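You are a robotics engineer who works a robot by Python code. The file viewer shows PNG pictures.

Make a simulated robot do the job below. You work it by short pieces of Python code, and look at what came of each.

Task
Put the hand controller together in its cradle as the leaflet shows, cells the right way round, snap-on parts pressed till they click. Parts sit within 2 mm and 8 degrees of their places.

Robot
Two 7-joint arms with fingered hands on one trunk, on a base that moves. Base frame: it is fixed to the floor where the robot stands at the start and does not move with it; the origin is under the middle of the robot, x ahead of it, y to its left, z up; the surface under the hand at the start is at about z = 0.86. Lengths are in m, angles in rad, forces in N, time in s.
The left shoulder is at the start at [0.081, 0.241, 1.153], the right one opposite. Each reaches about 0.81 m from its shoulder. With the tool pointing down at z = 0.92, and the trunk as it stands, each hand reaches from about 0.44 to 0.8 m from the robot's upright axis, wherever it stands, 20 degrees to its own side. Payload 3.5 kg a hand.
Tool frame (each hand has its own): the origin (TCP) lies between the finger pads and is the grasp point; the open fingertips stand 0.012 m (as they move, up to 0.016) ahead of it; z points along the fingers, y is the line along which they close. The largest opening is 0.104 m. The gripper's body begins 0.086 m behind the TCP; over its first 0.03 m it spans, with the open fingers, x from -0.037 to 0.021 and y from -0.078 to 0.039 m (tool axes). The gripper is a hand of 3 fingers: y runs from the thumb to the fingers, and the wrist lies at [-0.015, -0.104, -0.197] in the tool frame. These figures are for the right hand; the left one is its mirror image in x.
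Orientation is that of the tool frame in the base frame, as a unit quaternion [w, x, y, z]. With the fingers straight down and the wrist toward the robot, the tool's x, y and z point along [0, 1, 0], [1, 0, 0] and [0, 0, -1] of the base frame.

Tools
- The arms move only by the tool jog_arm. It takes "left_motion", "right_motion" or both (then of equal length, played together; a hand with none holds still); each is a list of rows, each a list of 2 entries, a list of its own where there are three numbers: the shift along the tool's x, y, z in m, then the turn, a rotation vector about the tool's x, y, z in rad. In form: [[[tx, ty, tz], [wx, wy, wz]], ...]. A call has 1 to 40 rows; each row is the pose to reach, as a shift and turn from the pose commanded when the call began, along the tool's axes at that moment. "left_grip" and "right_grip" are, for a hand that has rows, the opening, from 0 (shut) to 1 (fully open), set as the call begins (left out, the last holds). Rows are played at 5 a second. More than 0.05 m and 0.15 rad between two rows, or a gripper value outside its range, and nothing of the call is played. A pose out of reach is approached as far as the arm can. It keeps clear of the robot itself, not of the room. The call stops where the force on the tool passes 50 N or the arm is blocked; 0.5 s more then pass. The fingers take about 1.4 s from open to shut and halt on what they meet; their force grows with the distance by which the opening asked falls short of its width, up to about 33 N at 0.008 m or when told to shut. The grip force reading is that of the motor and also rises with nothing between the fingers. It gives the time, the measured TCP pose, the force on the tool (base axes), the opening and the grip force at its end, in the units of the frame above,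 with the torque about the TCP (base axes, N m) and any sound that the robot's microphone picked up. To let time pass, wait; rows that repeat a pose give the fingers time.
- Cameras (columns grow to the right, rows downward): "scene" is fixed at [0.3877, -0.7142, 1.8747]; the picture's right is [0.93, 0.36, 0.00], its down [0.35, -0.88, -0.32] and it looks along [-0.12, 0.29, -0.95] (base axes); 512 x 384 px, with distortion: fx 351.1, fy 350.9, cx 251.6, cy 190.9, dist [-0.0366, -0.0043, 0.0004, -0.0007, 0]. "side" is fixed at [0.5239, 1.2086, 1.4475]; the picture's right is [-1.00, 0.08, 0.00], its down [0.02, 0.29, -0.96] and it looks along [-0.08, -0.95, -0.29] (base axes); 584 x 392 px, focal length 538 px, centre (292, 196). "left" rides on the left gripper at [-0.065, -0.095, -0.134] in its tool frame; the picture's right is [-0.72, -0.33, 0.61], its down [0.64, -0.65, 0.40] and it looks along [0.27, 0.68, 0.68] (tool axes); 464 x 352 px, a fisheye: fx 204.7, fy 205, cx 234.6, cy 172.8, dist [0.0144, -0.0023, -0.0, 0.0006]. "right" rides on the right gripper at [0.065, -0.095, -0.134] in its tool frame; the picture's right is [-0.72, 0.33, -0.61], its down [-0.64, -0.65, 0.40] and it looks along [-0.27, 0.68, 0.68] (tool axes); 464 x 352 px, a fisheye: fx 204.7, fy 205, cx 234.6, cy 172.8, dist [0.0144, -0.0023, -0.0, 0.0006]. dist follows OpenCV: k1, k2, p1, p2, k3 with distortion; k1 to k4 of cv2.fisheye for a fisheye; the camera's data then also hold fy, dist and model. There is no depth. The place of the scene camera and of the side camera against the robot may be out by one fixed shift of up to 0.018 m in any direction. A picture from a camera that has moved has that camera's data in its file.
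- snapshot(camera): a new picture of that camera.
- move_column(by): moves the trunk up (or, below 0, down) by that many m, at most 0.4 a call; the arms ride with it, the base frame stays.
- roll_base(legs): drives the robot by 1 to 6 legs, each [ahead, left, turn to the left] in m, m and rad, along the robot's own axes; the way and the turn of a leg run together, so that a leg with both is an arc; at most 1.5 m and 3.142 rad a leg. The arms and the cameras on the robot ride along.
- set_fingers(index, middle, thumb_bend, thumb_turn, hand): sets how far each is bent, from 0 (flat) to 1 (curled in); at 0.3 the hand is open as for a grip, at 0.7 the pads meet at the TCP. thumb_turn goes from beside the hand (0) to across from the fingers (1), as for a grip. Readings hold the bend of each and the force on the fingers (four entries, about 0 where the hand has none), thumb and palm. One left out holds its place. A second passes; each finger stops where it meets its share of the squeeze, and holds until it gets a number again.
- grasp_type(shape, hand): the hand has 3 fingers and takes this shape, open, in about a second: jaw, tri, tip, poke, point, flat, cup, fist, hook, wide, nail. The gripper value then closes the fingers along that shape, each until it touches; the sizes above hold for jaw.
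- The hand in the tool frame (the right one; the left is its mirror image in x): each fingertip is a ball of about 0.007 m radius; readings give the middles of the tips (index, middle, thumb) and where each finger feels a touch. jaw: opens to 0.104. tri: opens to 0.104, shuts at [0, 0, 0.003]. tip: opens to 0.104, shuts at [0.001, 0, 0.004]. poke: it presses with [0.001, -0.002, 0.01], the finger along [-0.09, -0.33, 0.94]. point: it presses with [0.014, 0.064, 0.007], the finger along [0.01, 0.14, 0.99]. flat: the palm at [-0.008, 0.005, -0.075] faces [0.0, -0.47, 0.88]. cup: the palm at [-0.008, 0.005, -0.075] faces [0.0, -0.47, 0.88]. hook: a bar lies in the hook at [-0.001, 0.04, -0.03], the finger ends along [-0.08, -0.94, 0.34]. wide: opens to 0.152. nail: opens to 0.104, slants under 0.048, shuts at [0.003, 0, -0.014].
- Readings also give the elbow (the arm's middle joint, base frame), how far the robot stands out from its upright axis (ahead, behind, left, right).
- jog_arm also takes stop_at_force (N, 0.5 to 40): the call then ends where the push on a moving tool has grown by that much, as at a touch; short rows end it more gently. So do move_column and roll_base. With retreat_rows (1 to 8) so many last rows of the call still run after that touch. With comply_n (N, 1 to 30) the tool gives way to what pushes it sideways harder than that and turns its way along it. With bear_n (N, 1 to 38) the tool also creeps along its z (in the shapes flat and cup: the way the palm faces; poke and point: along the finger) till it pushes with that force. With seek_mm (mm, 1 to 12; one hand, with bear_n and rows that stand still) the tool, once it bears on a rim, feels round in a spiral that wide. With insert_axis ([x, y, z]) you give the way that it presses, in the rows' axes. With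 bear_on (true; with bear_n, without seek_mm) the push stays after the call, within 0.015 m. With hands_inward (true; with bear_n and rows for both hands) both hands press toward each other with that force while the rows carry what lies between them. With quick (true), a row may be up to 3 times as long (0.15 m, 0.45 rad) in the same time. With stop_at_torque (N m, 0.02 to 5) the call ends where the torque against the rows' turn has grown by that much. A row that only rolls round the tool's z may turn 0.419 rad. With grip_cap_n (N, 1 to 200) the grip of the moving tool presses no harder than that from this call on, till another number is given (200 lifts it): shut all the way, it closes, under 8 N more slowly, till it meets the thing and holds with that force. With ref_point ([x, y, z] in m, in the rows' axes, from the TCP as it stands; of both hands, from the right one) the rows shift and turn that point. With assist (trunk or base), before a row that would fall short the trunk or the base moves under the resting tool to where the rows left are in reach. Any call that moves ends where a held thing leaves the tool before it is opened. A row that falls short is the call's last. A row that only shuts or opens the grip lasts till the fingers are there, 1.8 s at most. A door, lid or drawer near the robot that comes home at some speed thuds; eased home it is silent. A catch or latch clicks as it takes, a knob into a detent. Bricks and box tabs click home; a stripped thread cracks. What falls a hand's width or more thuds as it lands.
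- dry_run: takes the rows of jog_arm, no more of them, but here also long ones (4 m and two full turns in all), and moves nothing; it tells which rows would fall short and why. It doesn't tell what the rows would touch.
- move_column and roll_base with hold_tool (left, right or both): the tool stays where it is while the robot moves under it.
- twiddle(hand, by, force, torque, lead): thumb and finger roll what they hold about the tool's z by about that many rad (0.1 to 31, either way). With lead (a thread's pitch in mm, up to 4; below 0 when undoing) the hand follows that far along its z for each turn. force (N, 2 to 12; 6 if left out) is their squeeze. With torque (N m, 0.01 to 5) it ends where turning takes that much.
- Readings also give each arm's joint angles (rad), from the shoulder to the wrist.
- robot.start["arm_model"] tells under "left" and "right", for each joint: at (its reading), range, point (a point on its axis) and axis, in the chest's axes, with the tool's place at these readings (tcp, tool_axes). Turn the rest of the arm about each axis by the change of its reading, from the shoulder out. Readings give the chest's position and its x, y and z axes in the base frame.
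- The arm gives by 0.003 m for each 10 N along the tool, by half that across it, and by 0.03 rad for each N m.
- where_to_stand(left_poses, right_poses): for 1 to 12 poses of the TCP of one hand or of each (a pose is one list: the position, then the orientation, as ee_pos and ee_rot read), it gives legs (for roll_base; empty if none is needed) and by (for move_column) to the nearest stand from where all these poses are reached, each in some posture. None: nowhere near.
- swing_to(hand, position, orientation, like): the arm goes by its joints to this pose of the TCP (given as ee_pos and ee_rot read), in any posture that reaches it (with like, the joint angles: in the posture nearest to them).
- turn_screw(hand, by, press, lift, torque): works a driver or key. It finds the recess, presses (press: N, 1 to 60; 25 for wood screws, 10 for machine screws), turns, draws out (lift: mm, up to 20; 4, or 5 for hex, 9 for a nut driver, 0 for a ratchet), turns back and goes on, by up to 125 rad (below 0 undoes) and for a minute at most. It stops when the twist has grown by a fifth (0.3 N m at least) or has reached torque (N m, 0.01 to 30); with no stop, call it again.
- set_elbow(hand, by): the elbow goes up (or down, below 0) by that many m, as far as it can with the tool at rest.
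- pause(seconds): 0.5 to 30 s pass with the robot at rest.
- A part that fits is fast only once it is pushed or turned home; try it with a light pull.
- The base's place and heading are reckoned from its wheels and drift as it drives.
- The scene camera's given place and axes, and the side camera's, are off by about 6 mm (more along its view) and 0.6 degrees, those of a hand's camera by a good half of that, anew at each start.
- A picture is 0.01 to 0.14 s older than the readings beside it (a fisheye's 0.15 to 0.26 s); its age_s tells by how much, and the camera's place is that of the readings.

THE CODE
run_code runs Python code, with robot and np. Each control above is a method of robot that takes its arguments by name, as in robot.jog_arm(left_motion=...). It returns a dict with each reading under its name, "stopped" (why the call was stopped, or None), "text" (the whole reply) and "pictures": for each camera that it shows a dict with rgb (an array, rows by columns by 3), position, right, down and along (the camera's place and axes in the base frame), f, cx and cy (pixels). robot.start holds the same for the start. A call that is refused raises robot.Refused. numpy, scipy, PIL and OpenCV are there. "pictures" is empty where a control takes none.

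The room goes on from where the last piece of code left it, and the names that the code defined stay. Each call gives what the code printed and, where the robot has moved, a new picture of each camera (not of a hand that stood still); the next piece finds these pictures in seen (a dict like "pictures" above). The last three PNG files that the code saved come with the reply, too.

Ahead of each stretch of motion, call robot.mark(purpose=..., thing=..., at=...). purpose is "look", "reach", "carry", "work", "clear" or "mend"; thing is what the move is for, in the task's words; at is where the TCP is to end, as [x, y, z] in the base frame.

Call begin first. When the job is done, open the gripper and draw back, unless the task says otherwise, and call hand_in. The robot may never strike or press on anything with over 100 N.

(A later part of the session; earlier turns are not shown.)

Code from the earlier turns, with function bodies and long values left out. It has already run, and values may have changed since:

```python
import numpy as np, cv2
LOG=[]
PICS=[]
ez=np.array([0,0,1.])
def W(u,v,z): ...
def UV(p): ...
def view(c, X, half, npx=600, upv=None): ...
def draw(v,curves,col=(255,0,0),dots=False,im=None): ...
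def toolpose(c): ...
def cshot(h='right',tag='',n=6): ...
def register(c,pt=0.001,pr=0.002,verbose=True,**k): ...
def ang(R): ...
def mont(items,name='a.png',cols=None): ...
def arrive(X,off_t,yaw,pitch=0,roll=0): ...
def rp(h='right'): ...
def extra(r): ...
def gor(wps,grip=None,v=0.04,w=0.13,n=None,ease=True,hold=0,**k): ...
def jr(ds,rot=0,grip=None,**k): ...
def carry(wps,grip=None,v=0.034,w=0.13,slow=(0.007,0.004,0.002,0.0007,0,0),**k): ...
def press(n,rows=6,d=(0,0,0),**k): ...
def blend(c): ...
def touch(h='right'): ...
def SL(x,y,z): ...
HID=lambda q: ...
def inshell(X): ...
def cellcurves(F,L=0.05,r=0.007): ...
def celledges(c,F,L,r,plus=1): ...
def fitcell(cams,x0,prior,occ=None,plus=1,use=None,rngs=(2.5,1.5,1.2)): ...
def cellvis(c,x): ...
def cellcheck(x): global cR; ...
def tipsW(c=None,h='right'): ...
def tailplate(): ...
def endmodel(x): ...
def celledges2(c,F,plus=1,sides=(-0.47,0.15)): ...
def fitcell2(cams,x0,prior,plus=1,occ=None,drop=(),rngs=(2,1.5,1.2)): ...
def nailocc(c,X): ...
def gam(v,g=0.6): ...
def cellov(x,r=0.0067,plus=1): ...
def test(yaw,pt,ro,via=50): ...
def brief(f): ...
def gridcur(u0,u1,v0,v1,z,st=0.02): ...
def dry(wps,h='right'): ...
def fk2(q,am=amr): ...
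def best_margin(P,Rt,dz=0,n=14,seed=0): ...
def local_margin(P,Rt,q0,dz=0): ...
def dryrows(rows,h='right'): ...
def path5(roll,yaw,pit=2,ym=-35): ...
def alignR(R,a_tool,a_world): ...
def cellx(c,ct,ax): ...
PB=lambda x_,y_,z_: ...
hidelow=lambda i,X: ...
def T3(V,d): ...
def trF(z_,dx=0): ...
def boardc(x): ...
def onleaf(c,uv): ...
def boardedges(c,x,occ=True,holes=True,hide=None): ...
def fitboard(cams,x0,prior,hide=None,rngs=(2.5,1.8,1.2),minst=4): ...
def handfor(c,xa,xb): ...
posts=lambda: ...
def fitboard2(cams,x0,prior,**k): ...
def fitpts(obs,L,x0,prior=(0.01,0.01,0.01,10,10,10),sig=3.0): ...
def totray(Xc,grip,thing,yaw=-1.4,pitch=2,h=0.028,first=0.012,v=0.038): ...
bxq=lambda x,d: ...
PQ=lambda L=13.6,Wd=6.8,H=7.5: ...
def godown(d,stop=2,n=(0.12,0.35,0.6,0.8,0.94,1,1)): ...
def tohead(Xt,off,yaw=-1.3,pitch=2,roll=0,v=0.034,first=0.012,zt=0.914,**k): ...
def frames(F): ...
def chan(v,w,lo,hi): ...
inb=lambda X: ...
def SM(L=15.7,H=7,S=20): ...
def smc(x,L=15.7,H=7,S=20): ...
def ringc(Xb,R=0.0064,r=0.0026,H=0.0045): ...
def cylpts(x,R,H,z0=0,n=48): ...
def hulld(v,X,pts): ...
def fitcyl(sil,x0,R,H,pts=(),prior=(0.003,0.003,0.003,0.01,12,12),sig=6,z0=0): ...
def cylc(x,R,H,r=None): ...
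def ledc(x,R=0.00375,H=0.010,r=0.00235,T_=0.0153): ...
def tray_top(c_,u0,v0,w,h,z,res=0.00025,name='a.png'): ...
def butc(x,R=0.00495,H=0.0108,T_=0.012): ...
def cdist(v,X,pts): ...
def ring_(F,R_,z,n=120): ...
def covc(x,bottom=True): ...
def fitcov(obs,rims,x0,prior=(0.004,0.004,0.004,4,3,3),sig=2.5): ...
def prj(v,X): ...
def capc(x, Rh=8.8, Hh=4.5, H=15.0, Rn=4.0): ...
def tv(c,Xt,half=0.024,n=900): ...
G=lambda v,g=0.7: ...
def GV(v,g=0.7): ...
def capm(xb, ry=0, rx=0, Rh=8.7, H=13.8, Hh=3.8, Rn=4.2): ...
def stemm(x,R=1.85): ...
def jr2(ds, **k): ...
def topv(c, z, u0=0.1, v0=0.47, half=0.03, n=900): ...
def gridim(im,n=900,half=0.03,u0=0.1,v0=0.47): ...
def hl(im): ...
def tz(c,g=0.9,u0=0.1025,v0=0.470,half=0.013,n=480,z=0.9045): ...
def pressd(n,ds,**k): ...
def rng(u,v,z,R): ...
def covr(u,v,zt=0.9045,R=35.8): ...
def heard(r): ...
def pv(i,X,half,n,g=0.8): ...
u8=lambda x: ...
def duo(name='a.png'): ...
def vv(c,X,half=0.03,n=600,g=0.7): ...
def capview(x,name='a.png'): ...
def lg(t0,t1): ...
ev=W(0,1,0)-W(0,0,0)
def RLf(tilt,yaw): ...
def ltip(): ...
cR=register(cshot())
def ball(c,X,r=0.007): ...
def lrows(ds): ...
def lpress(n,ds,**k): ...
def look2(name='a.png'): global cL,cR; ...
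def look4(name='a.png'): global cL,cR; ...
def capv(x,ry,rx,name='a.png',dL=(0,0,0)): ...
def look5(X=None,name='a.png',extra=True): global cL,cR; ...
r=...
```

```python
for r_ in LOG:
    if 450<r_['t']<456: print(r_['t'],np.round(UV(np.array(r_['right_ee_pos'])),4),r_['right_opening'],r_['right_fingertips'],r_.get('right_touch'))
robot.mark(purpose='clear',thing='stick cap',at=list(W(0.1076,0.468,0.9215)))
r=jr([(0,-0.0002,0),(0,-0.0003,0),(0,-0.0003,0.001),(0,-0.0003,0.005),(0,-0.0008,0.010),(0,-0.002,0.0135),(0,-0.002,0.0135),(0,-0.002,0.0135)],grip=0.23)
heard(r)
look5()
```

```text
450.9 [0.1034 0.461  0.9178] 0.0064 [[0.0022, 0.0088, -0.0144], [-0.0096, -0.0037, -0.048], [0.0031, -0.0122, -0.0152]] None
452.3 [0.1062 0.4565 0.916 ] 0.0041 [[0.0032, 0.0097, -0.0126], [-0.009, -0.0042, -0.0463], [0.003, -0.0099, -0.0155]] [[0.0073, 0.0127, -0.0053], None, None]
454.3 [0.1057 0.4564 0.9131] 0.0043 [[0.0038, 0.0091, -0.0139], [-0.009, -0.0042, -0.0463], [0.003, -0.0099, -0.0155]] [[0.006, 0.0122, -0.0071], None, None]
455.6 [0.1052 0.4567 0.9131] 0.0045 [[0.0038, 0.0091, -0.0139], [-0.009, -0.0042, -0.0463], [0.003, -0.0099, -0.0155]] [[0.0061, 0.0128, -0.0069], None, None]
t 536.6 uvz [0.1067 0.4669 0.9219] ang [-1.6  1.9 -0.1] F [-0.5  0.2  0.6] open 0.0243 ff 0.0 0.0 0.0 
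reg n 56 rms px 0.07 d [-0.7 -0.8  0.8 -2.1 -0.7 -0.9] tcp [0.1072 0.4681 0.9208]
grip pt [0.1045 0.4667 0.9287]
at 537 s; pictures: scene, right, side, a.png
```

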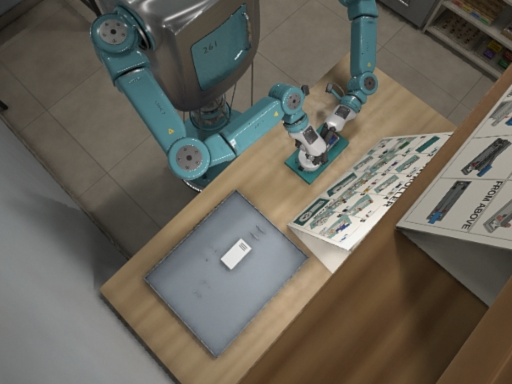

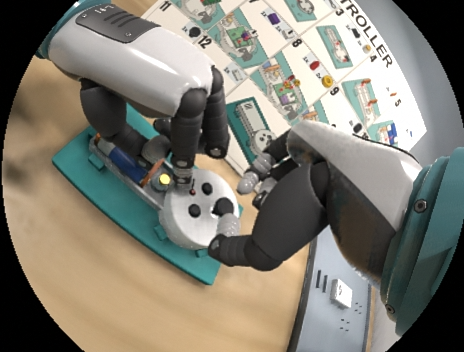

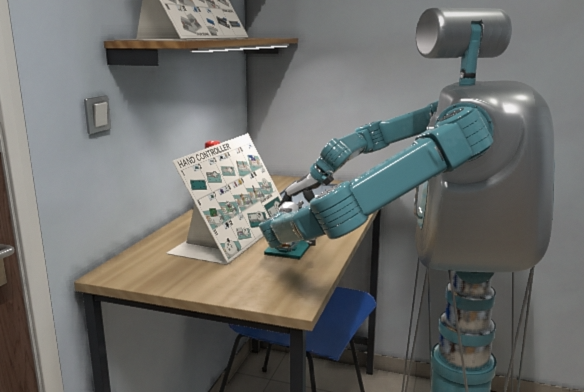

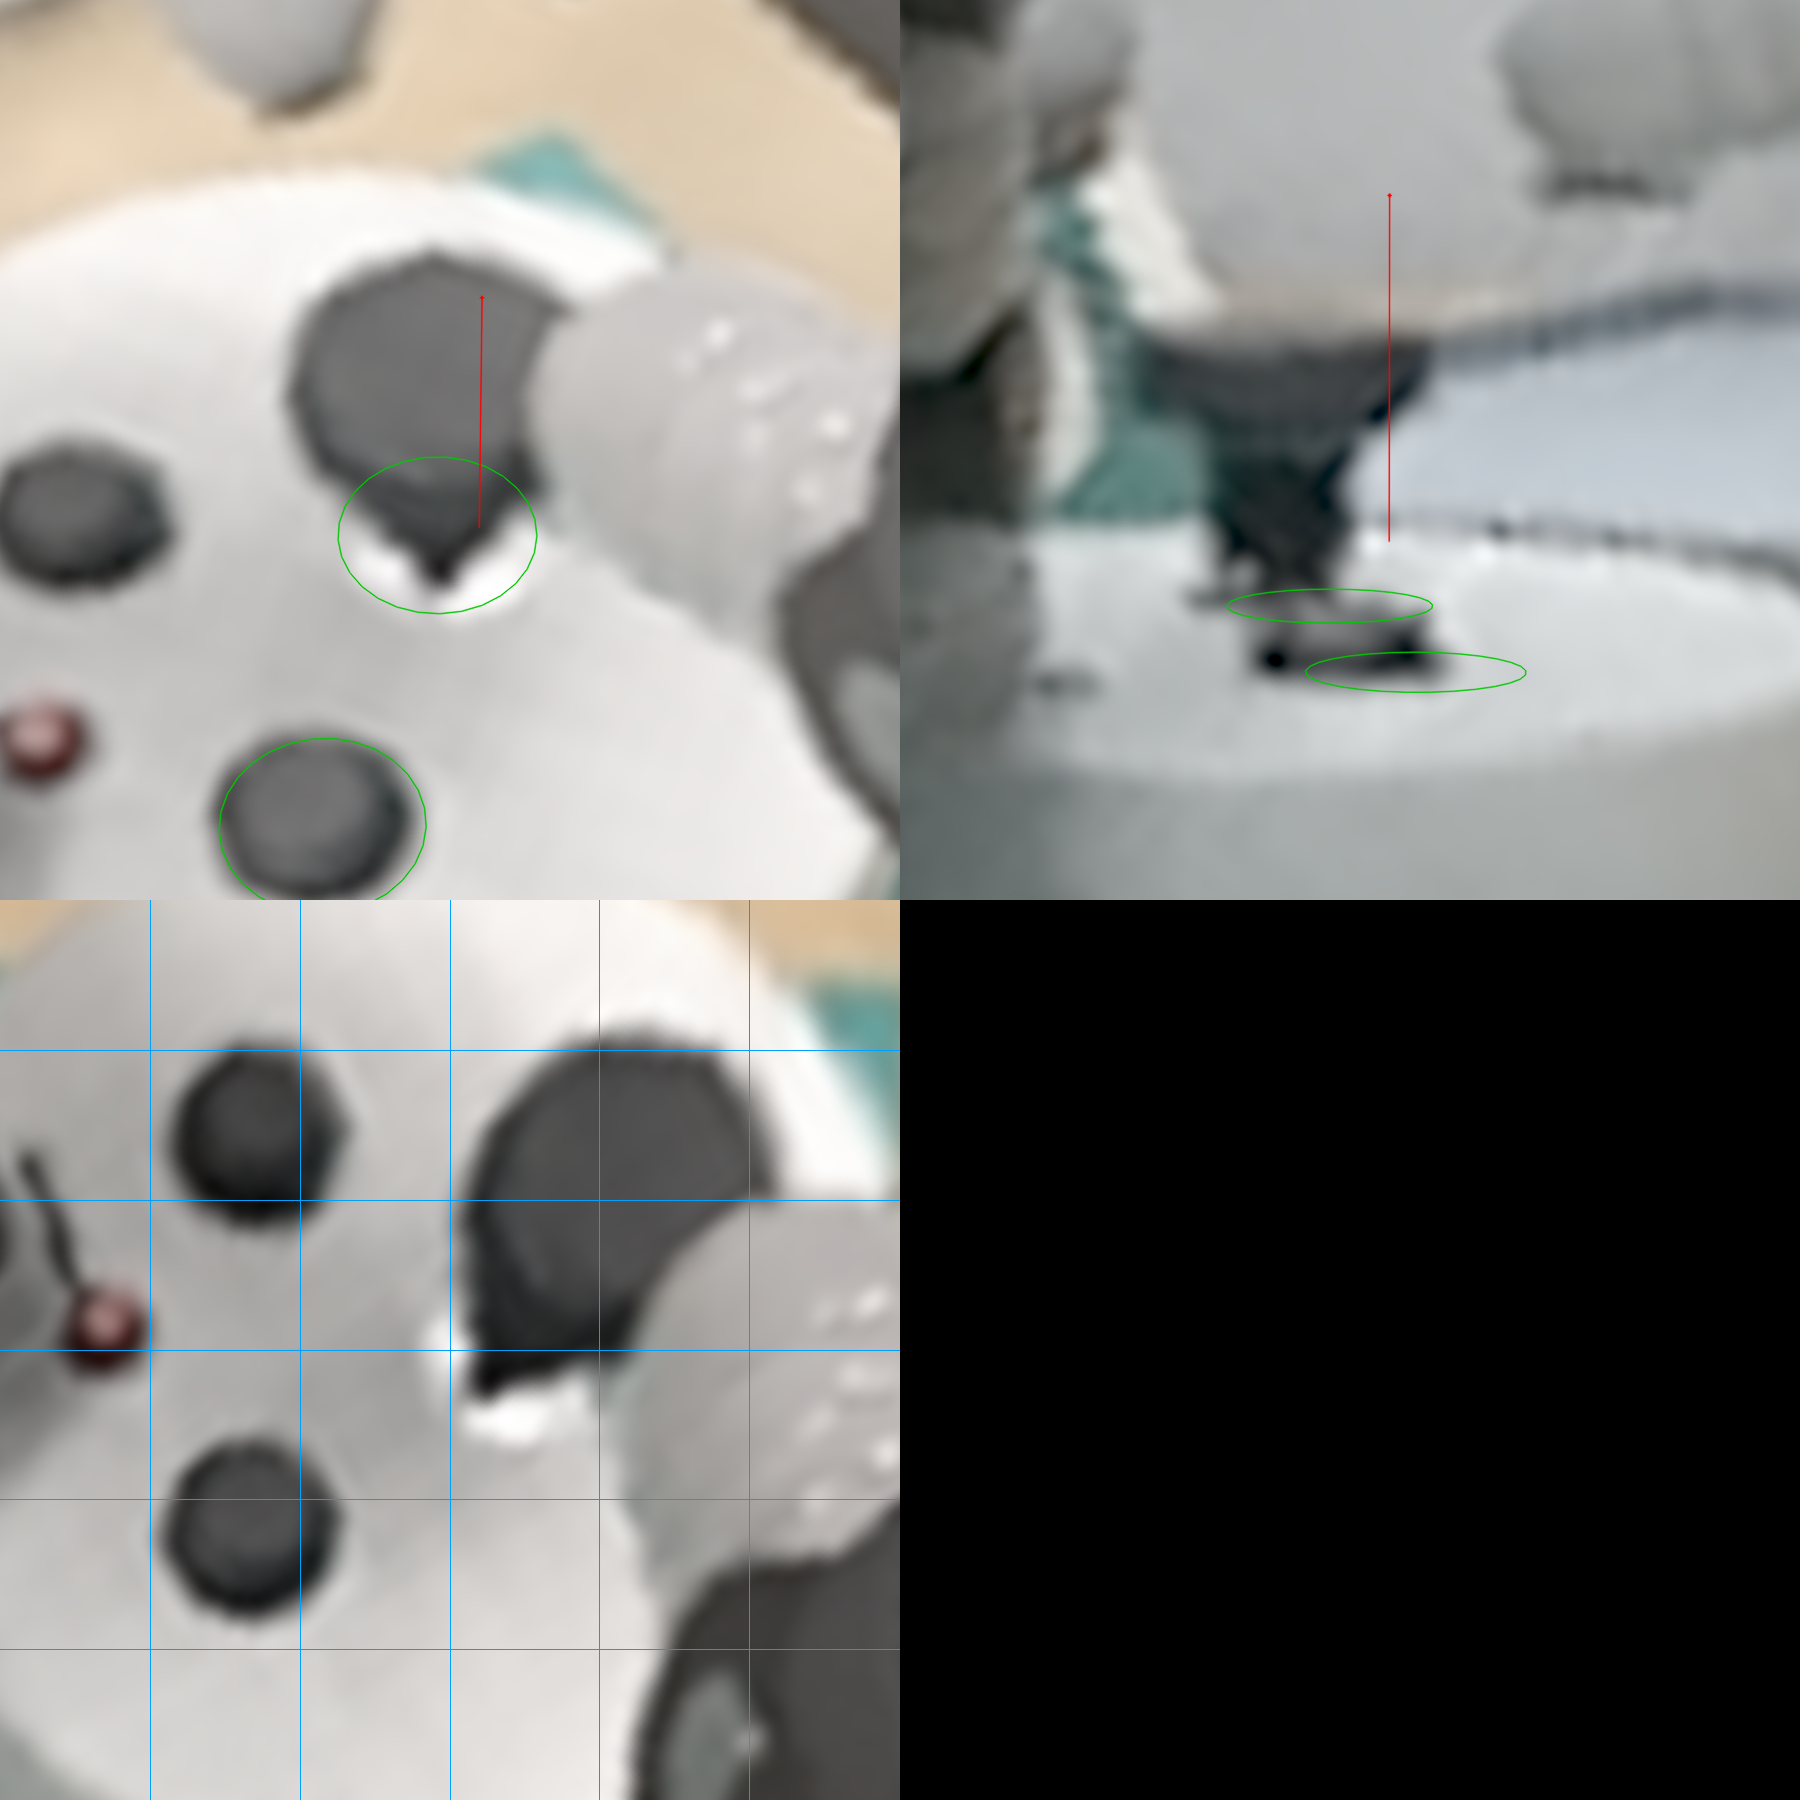

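```python
vR=view(cR,W(0.104,0.4706,0.913),0.018,900)
a0=draw(vR,capm([0.1039,0.4706,0.9067]),im=G(vR,0.6))
OP=np.array([0.0058,0.0125,-0.0068])
pT,RT=arrive(W(0.1039,0.4706,0.9205),OP,-1.5,-6,0)
print(np.round(UV(pT),4),np.round(ang(RT),1))
robot.mark(purpose='reach',thing='stick cap',at=list(pT))
r=gor([(pT+ez*0.006+ev*0.004,RT),(pT+ez*0.0035,RT)],0.05,0.004,hold=3)
cR=register(cshot()); cL=cshot('left')
p,R=toolpose(cR); g=p+R@OP; print('press pt',np.round(UV(g),4))
vR=view(cR,W(0.104,0.4706,0.917),0.02,900); vL=view(cL,W(0.1028,0.473,0.917),0.02,900)
mont([a0,draw(vR,[np.array([g,g-ez*0.005])]+capm([0.1039,0.4706,0.9067]),im=G(vR,0.6)),G(vL,0.55)],'a.png',2)
```

```text
[0.1094 0.4573 0.915 ] [-1.5 -0.2 -6. ]
t 538.6 uvz [0.1102 0.4584 0.9188] ang [-1.5  0.1 -6.1] F [-0.3  0.2 -0.5] open 0.0053 ff 0.0 0.1 0.0 
reg n 54 rms px 0.09 d [-0.2 -0.2  0.5 -0.1 -1.5 -0.5] tcp [0.11   0.4588 0.9176]
press pt [0.1045 0.4721 0.923 ]
at 539 s; pictures: scene, right, side, a.png
```

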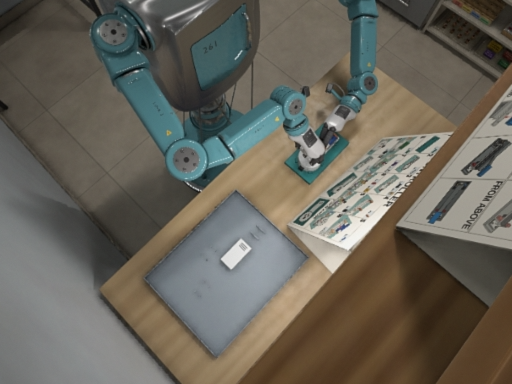

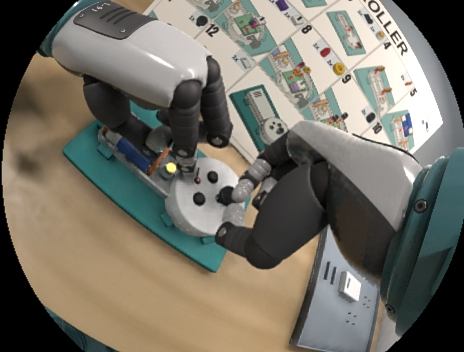

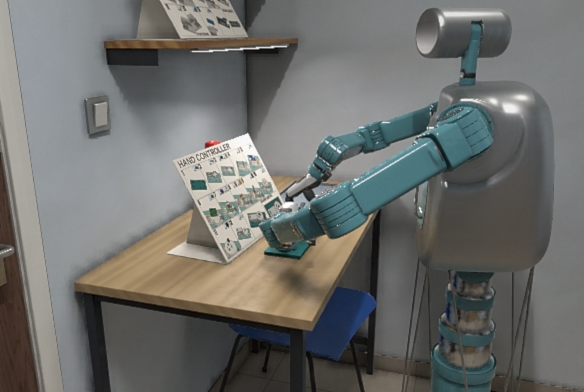

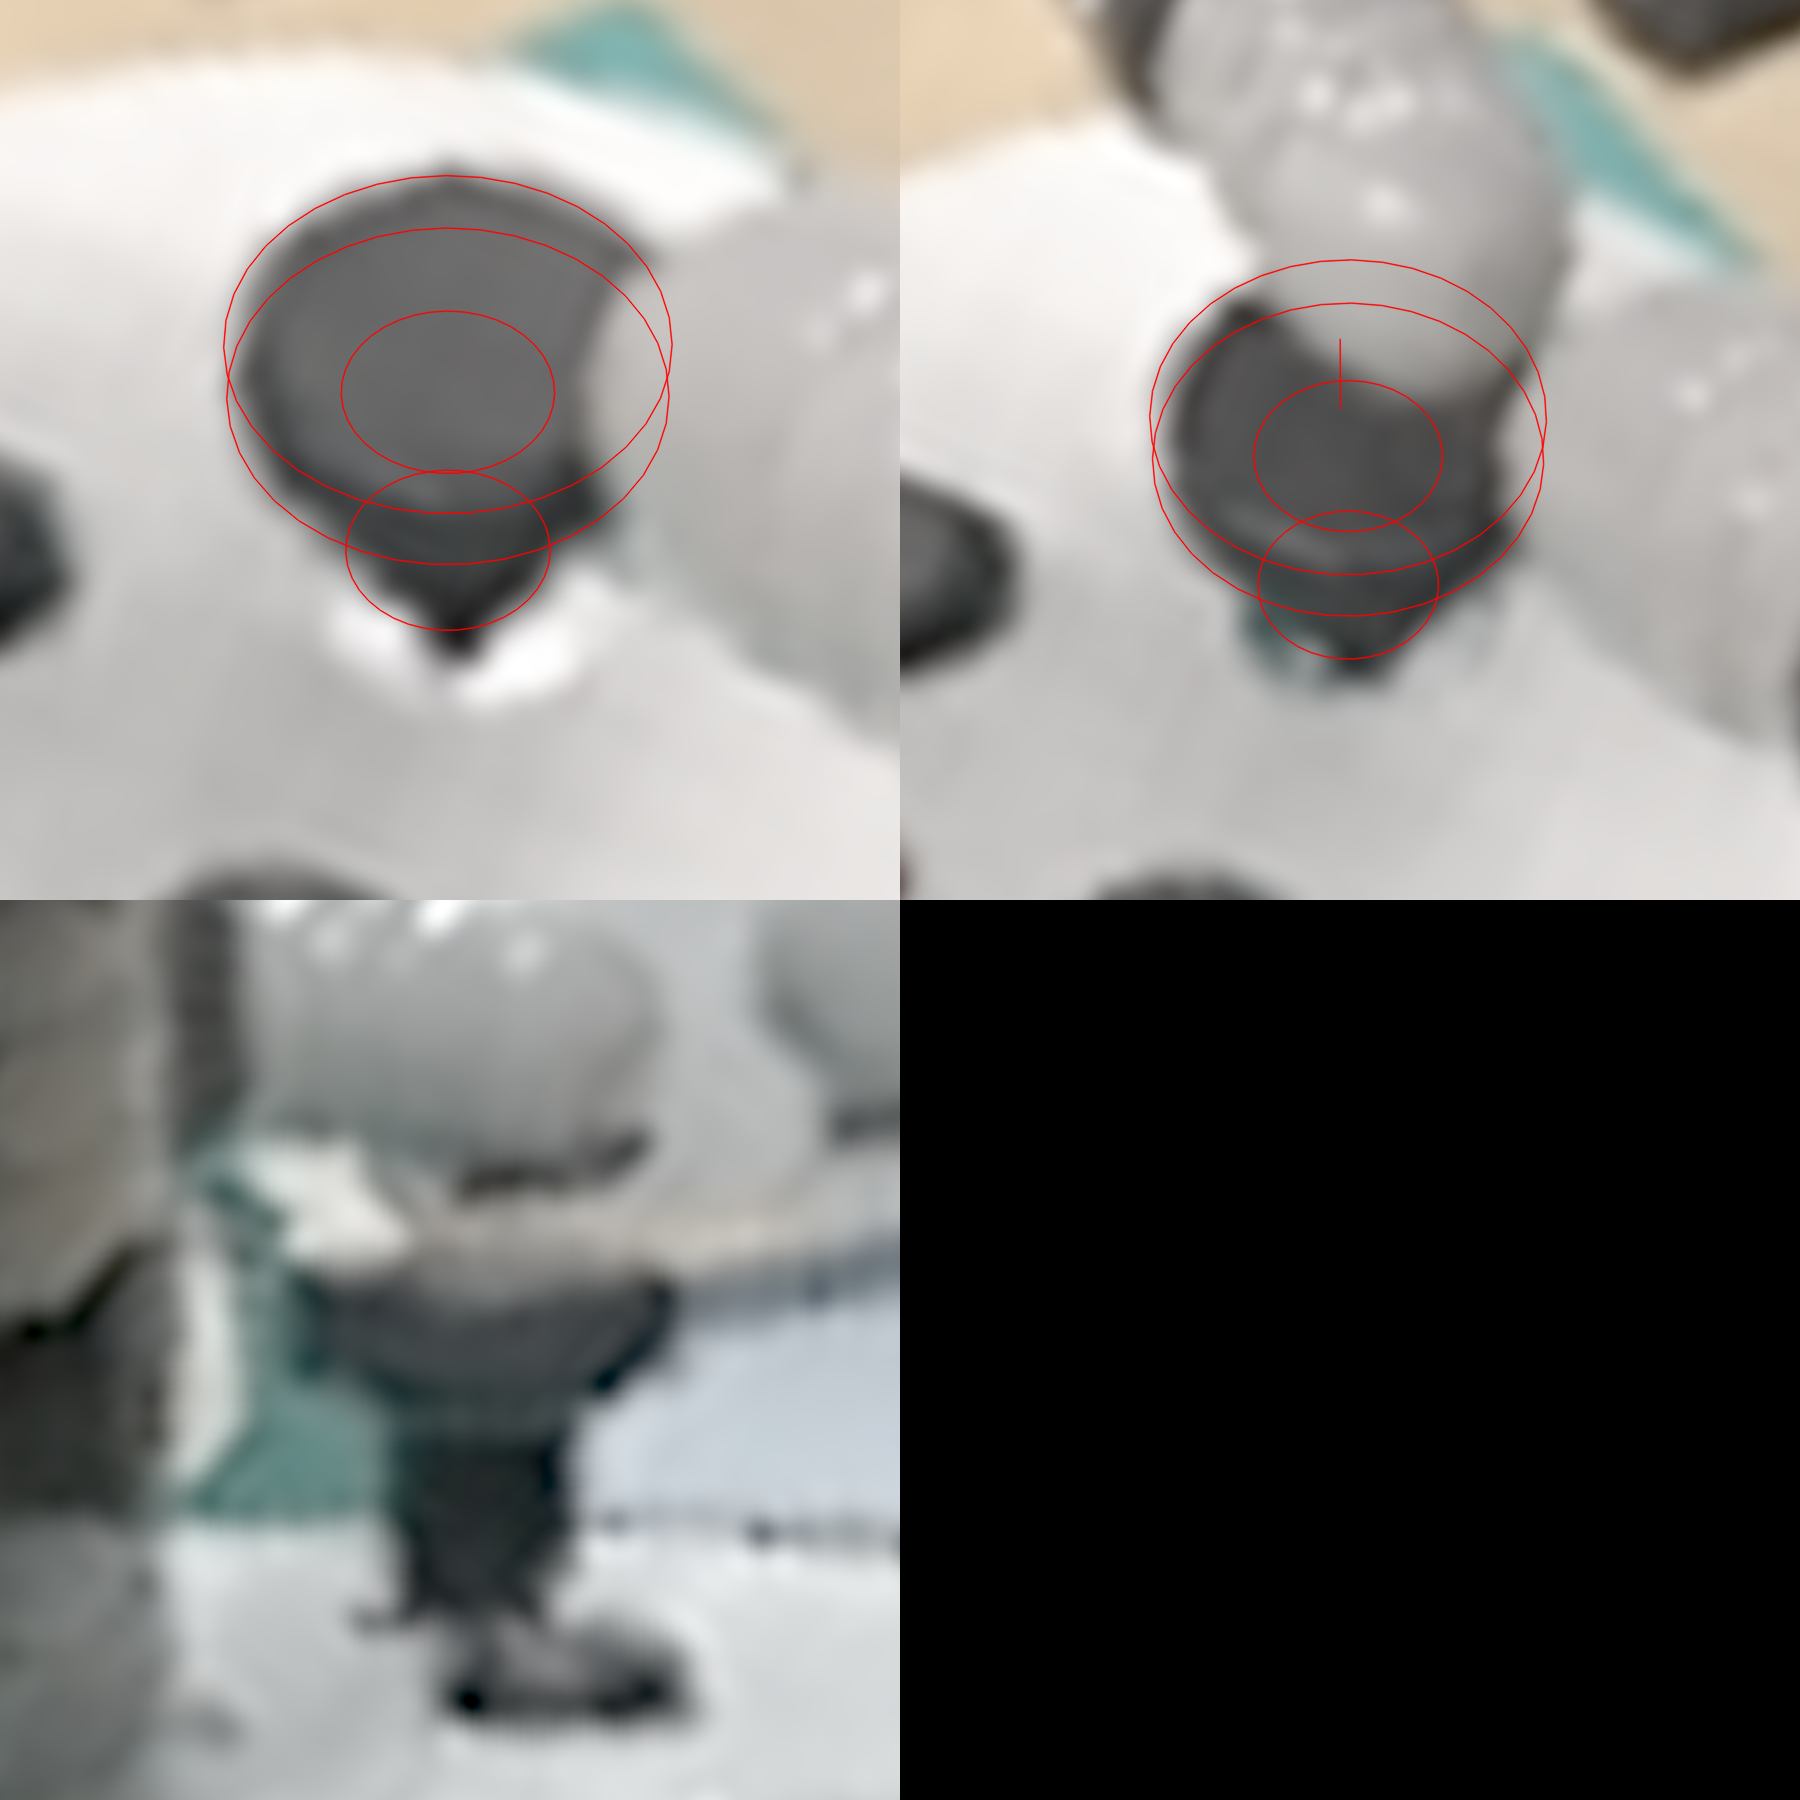

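```python
robot.mark(purpose='work',thing='stick cap',at=list(pT-ez*0.002))
r=jr([(-0.0003,-0.0008,-0.0008),(-0.0004,-0.0011,-0.0018)])
r=pressd(6,[(0,0,0),(0.0001,0,0),(0.0002,-0.0001,0),(0.0003,-0.0001,0),(0.0003,-0.0001,0),(0.0003,-0.0001,0),(0.0003,-0.0001,0)])
heard(r); print(r['right_touch'],r['right_fingertips'],r['right_mean force'])
def look6():
    global cR,cL
    cR=register(cshot()); cL=cshot('left')
    vR=view(cR,W(0.104,0.4706,0.917),0.02,900); vL=view(cL,W(0.1028,0.473,0.917),0.02,900)
    mont([draw(vR,capm([0.1039,0.4706,0.9067]),im=G(vR,0.6)),hl(G(vL,0.55))],'a.png',2)
look6()
```

```text
t 539.2 uvz [0.1096 0.458  0.9156] ang [-1.5  0.1 -5.9] F [-0.4 -0.7  0.6] open 0.0056 ff 0.1 0.1 0.1 
t 541.1 uvz [0.1093 0.4579 0.9145] ang [-1.5 -0.1 -5.5] F [-1.   1.4  6.6] open 0.0058 ff 6.4 0.1 0.1 
[[0.0059, 0.014, -0.0075], None, None] [[0.0038, 0.0102, -0.0138], [-0.0087, -0.0038, -0.0464], [0.0026, -0.0106, -0.0154]] [0.81, -0.09, 6.23]
reg n 55 rms px 0.17 d [-2.2  1.2  0.6 -1.5 -1.8 -0.8] tcp [0.1095 0.4588 0.9136]
at 541 s; pictures: scene, right, side, a.png
```

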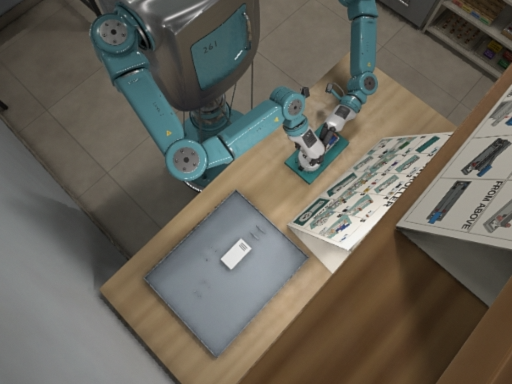

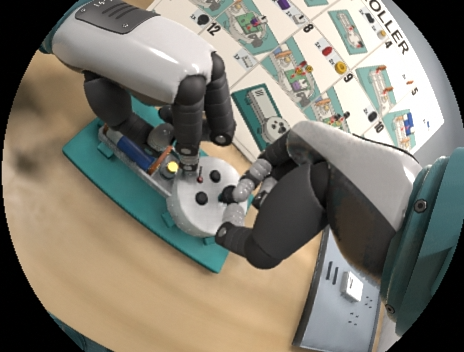

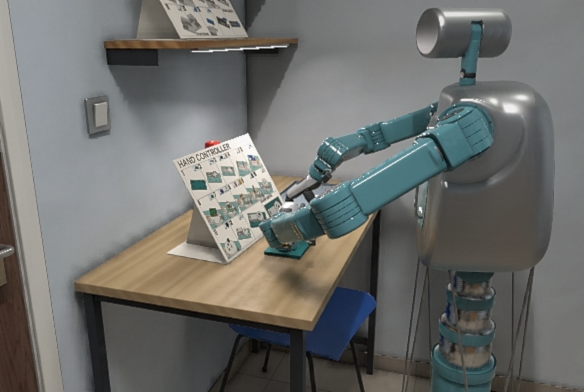

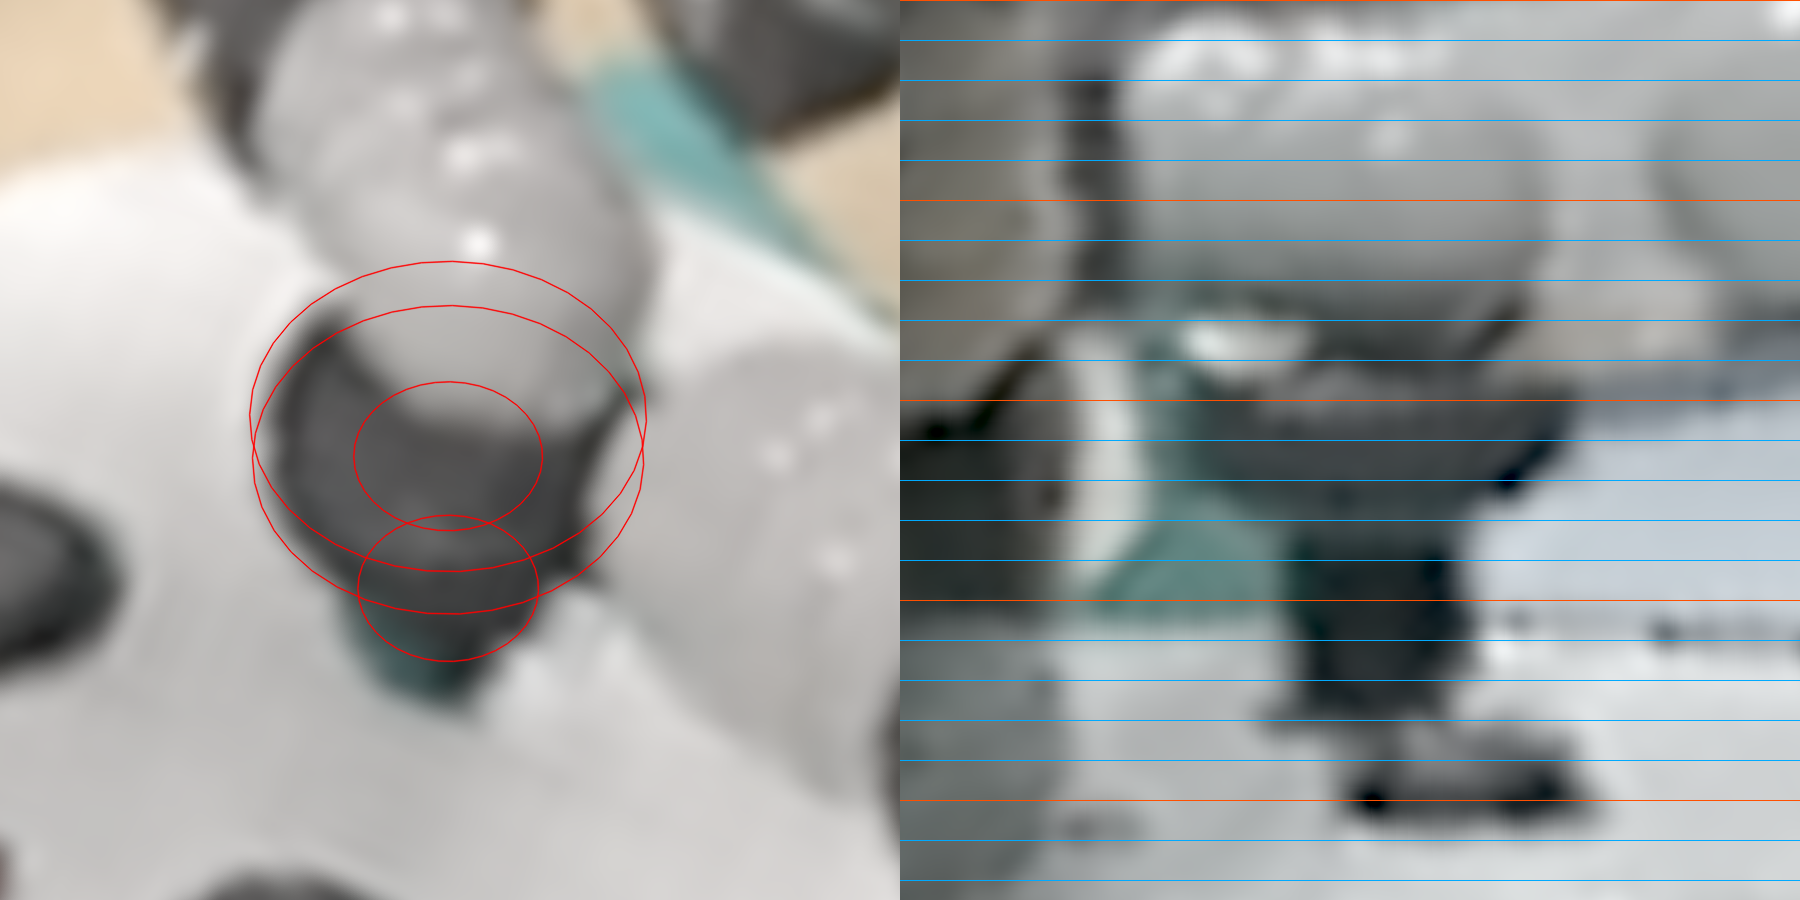

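```python
r=pressd(11.5,[(0.0001,0,0),(0.0002,0,0),(0.0003,0,0),(0.0004,0,0),(0.0004,0,0),(0.0004,0,0),(0.0004,0,0)])
heard(r); print(r['right_touch'],r['right_fingertips'],r['right_mean force'])
look6()
```

```text
t 542.9 uvz [0.11   0.4582 0.9109] ang [-1.5 -0.1 -5.2] F [ 0.2  2.4 11.8] open 0.0066 ff 11.8 0.0 0.0 
[[0.0062, 0.0127, -0.0071], None, None] [[0.0038, 0.0102, -0.0138], [-0.0087, -0.0038, -0.0464], [0.0026, -0.0106, -0.0154]] [1.55, -0.99, 10.25]
reg n 56 rms px 0.31 d [-0.8 -0.1 -0.3 -0.  -0.4  0.4] tcp [0.1099 0.4601 0.9107]
at 543 s; pictures: scene, right, side, a.png
```

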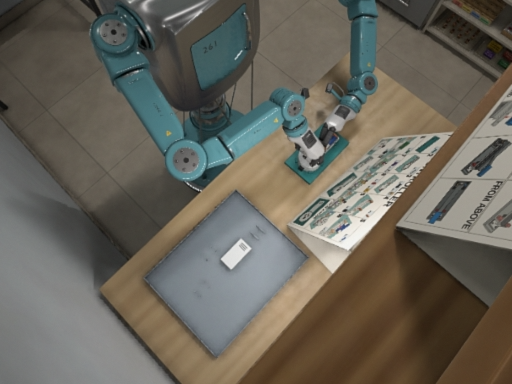

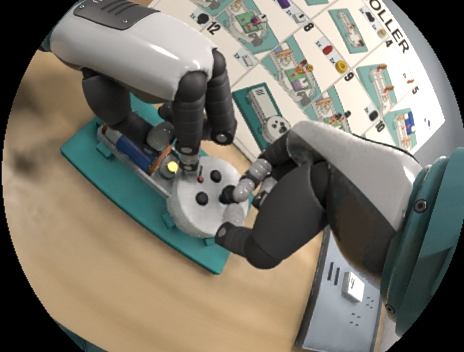

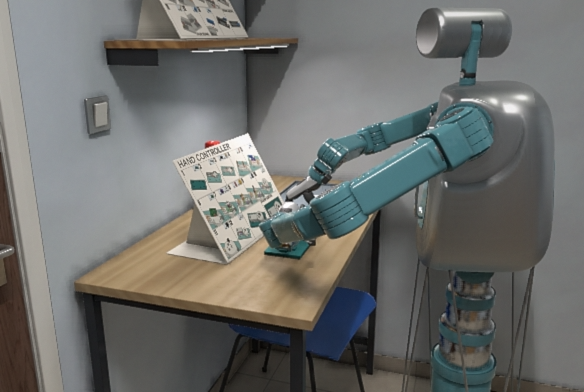

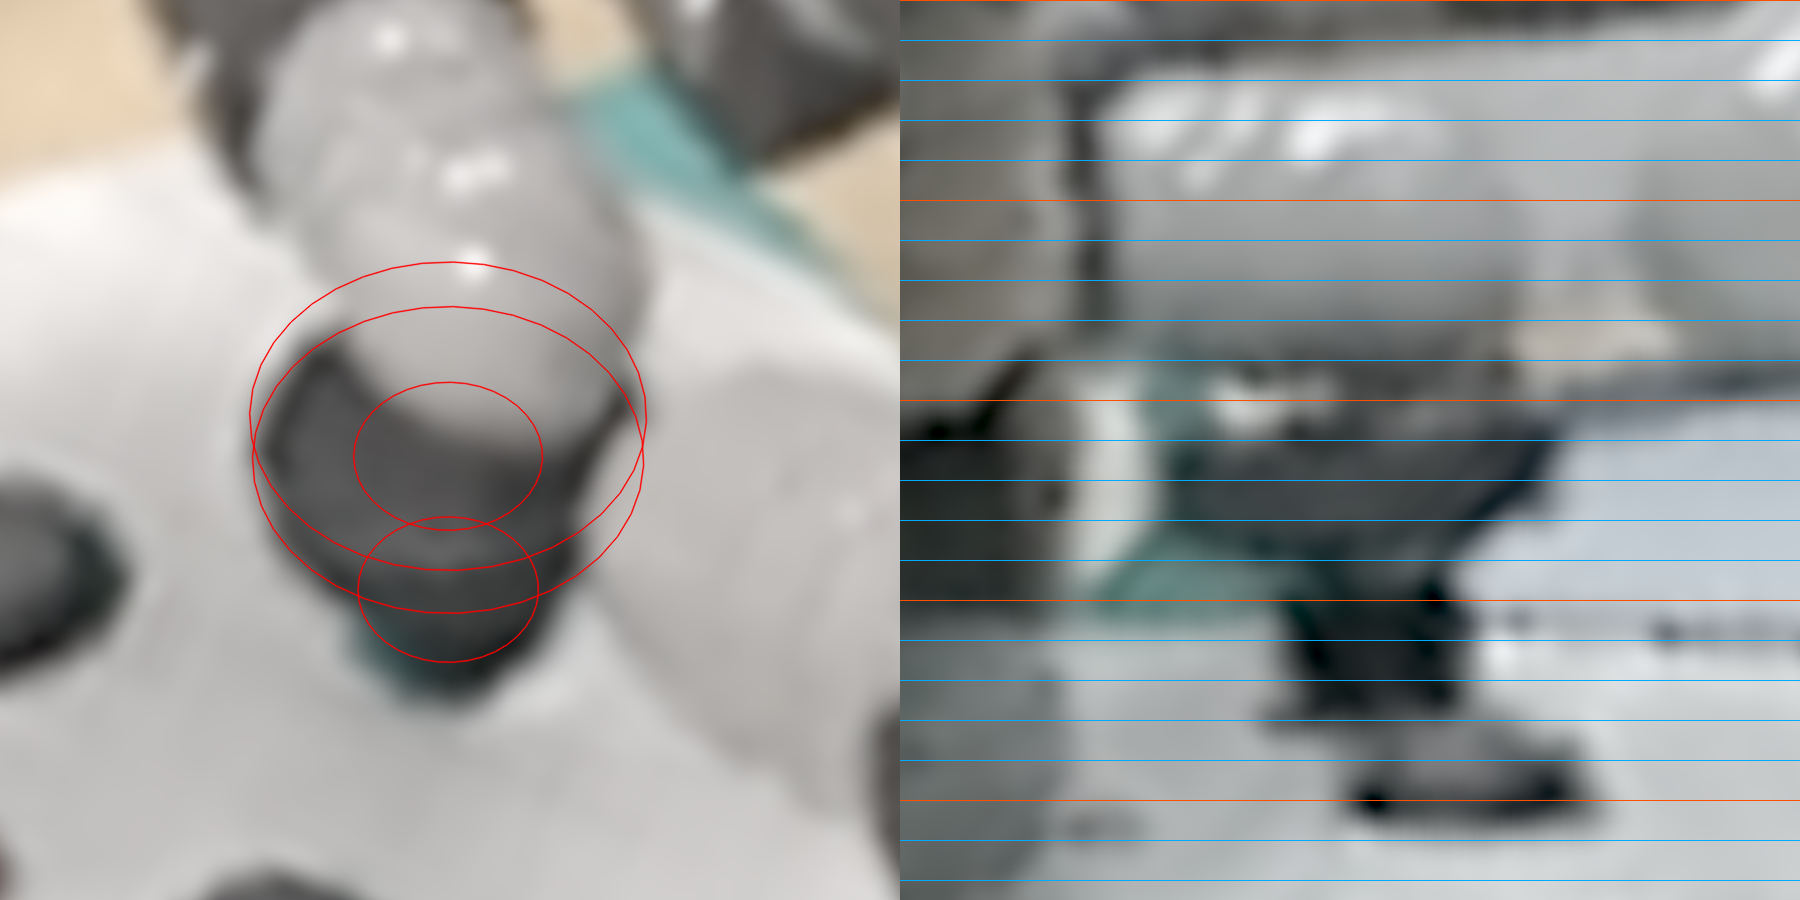

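```python
print([l for l in r['text'].split('\n') if not l.startswith(('left','right','chest'))])
i0=len(PICS)
ims=[]
for i in (i0-8,i0-6,i0-4,i0-2):
    ims.append(hl(vv(PICS[i+1],W(0.1028,0.473,0.913),0.015,600,0.55)))
mont(ims[1:],'a.png',3)
vR=view(cR,W(0.104,0.4706,0.914),0.02,900)
mont([draw(vR,capm([0.1042,0.4703,0.9047],-2,4),im=G(vR,0.6)),G(vR,0.4)],'b.png',2)
```

```text
['t: 542.9', 'trunk travel left (down, up): [-0.332, 0.423]', 'robot x, y, heading: [-0.0507, -0.0692, -0.401]', 'stands out: [0.538, 0.24, 0.467, 0.364]']
at 543 s; pictures: a.png, b.png
```

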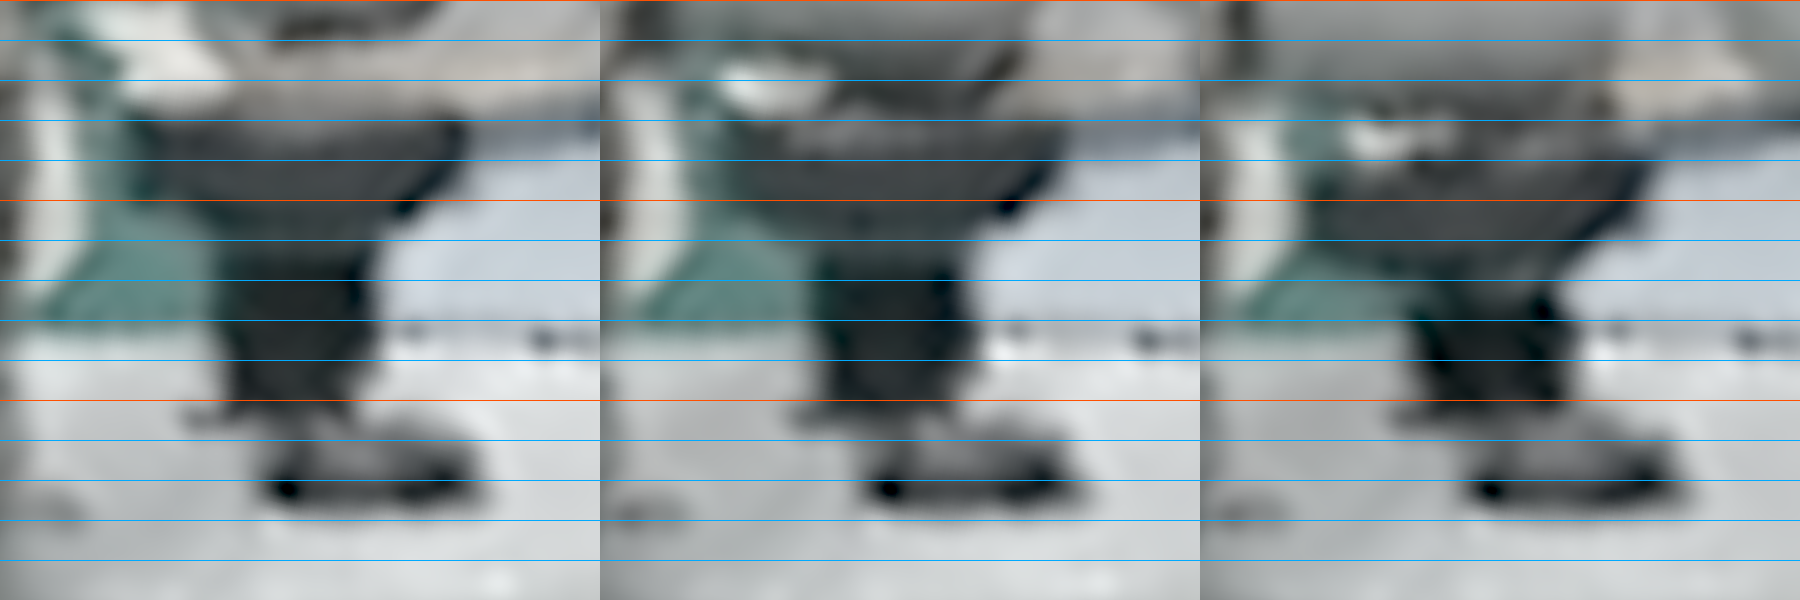

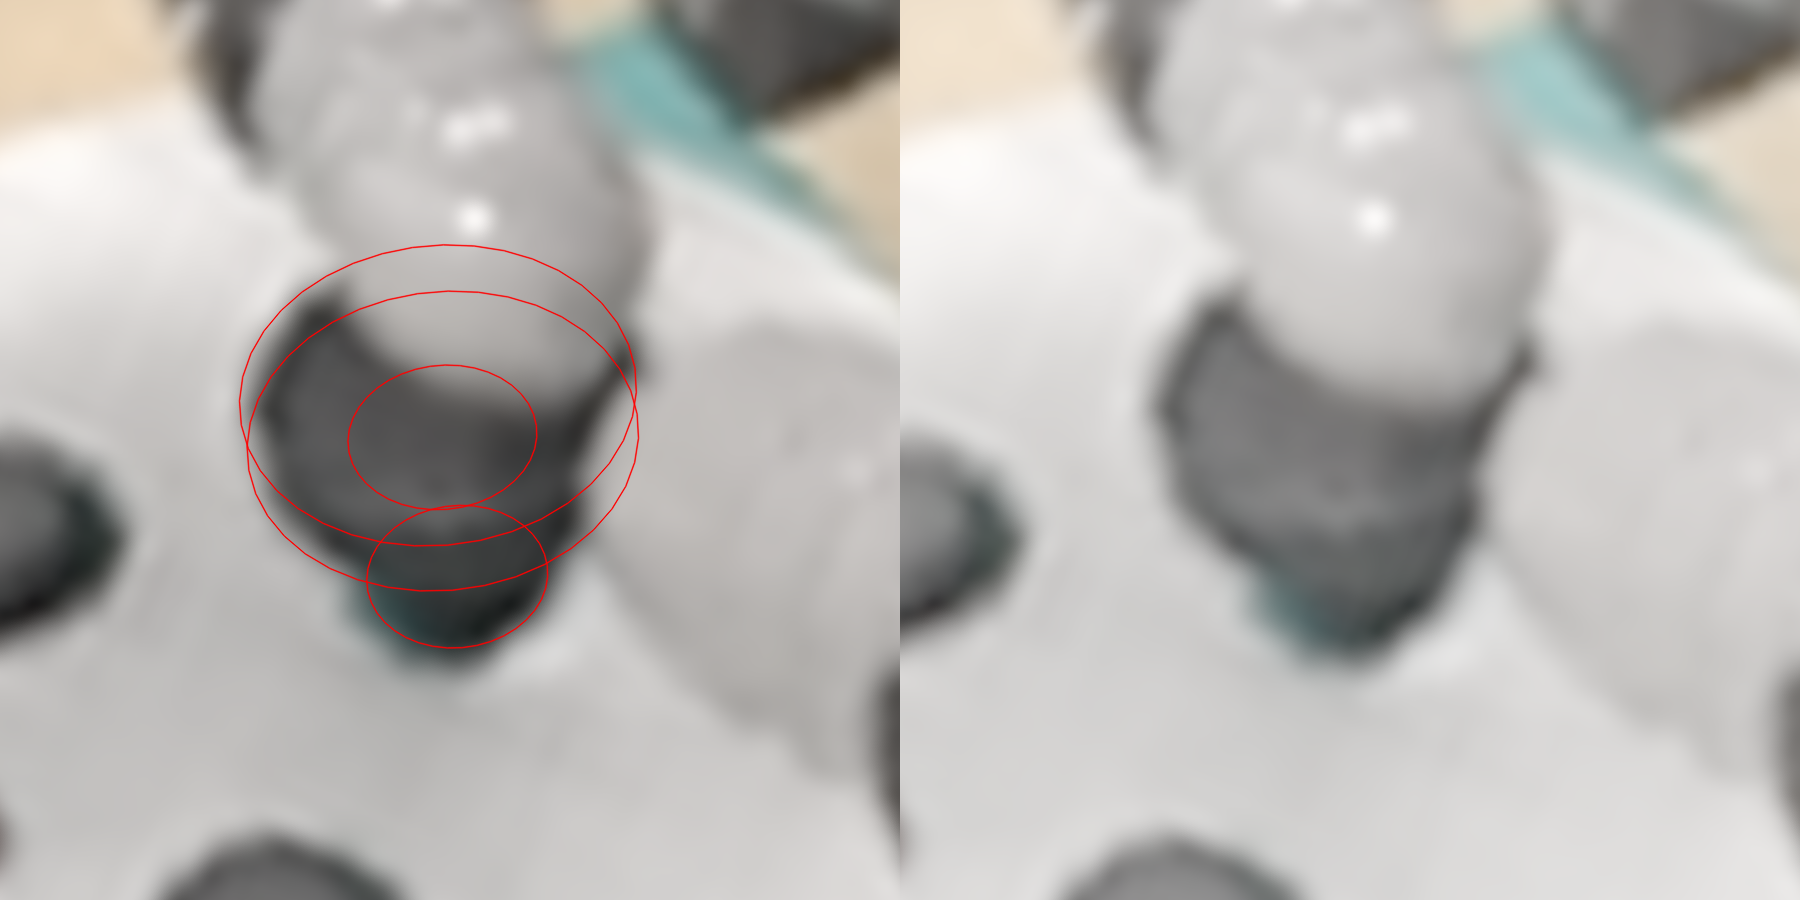

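```python
r=pressd(3,[(-0.0001,0,0),(-0.0003,-0.0001,0),(-0.0005,-0.0002,0),(-0.0006,-0.0003,0),(-0.0006,-0.0003,0),(-0.0006,-0.0003,0),(-0.0006,-0.0003,0)])
heard(r); print(r['right_touch'],r['right_fingertips'],r['right_mean force'])
look6()
```

```text
t 544.7 uvz [0.1102 0.4585 0.9135] ang [-1.4  0.1 -5.7] F [-0.4  0.   1.7] open 0.0064 ff 2.5 0.0 0.0 
[[0.0056, 0.0128, -0.0058], None, None] [[0.0029, 0.0113, -0.0121], [-0.0087, -0.0038, -0.0464], [0.0026, -0.0106, -0.0154]] [0.01, -0.01, 4.01]
reg n 56 rms px 0.29 d [ 0.3  0.4  0.2  0.1 -1.6  0.1] tcp [0.1099 0.4583 0.9126]
at 545 s; pictures: scene, side, a.png
```

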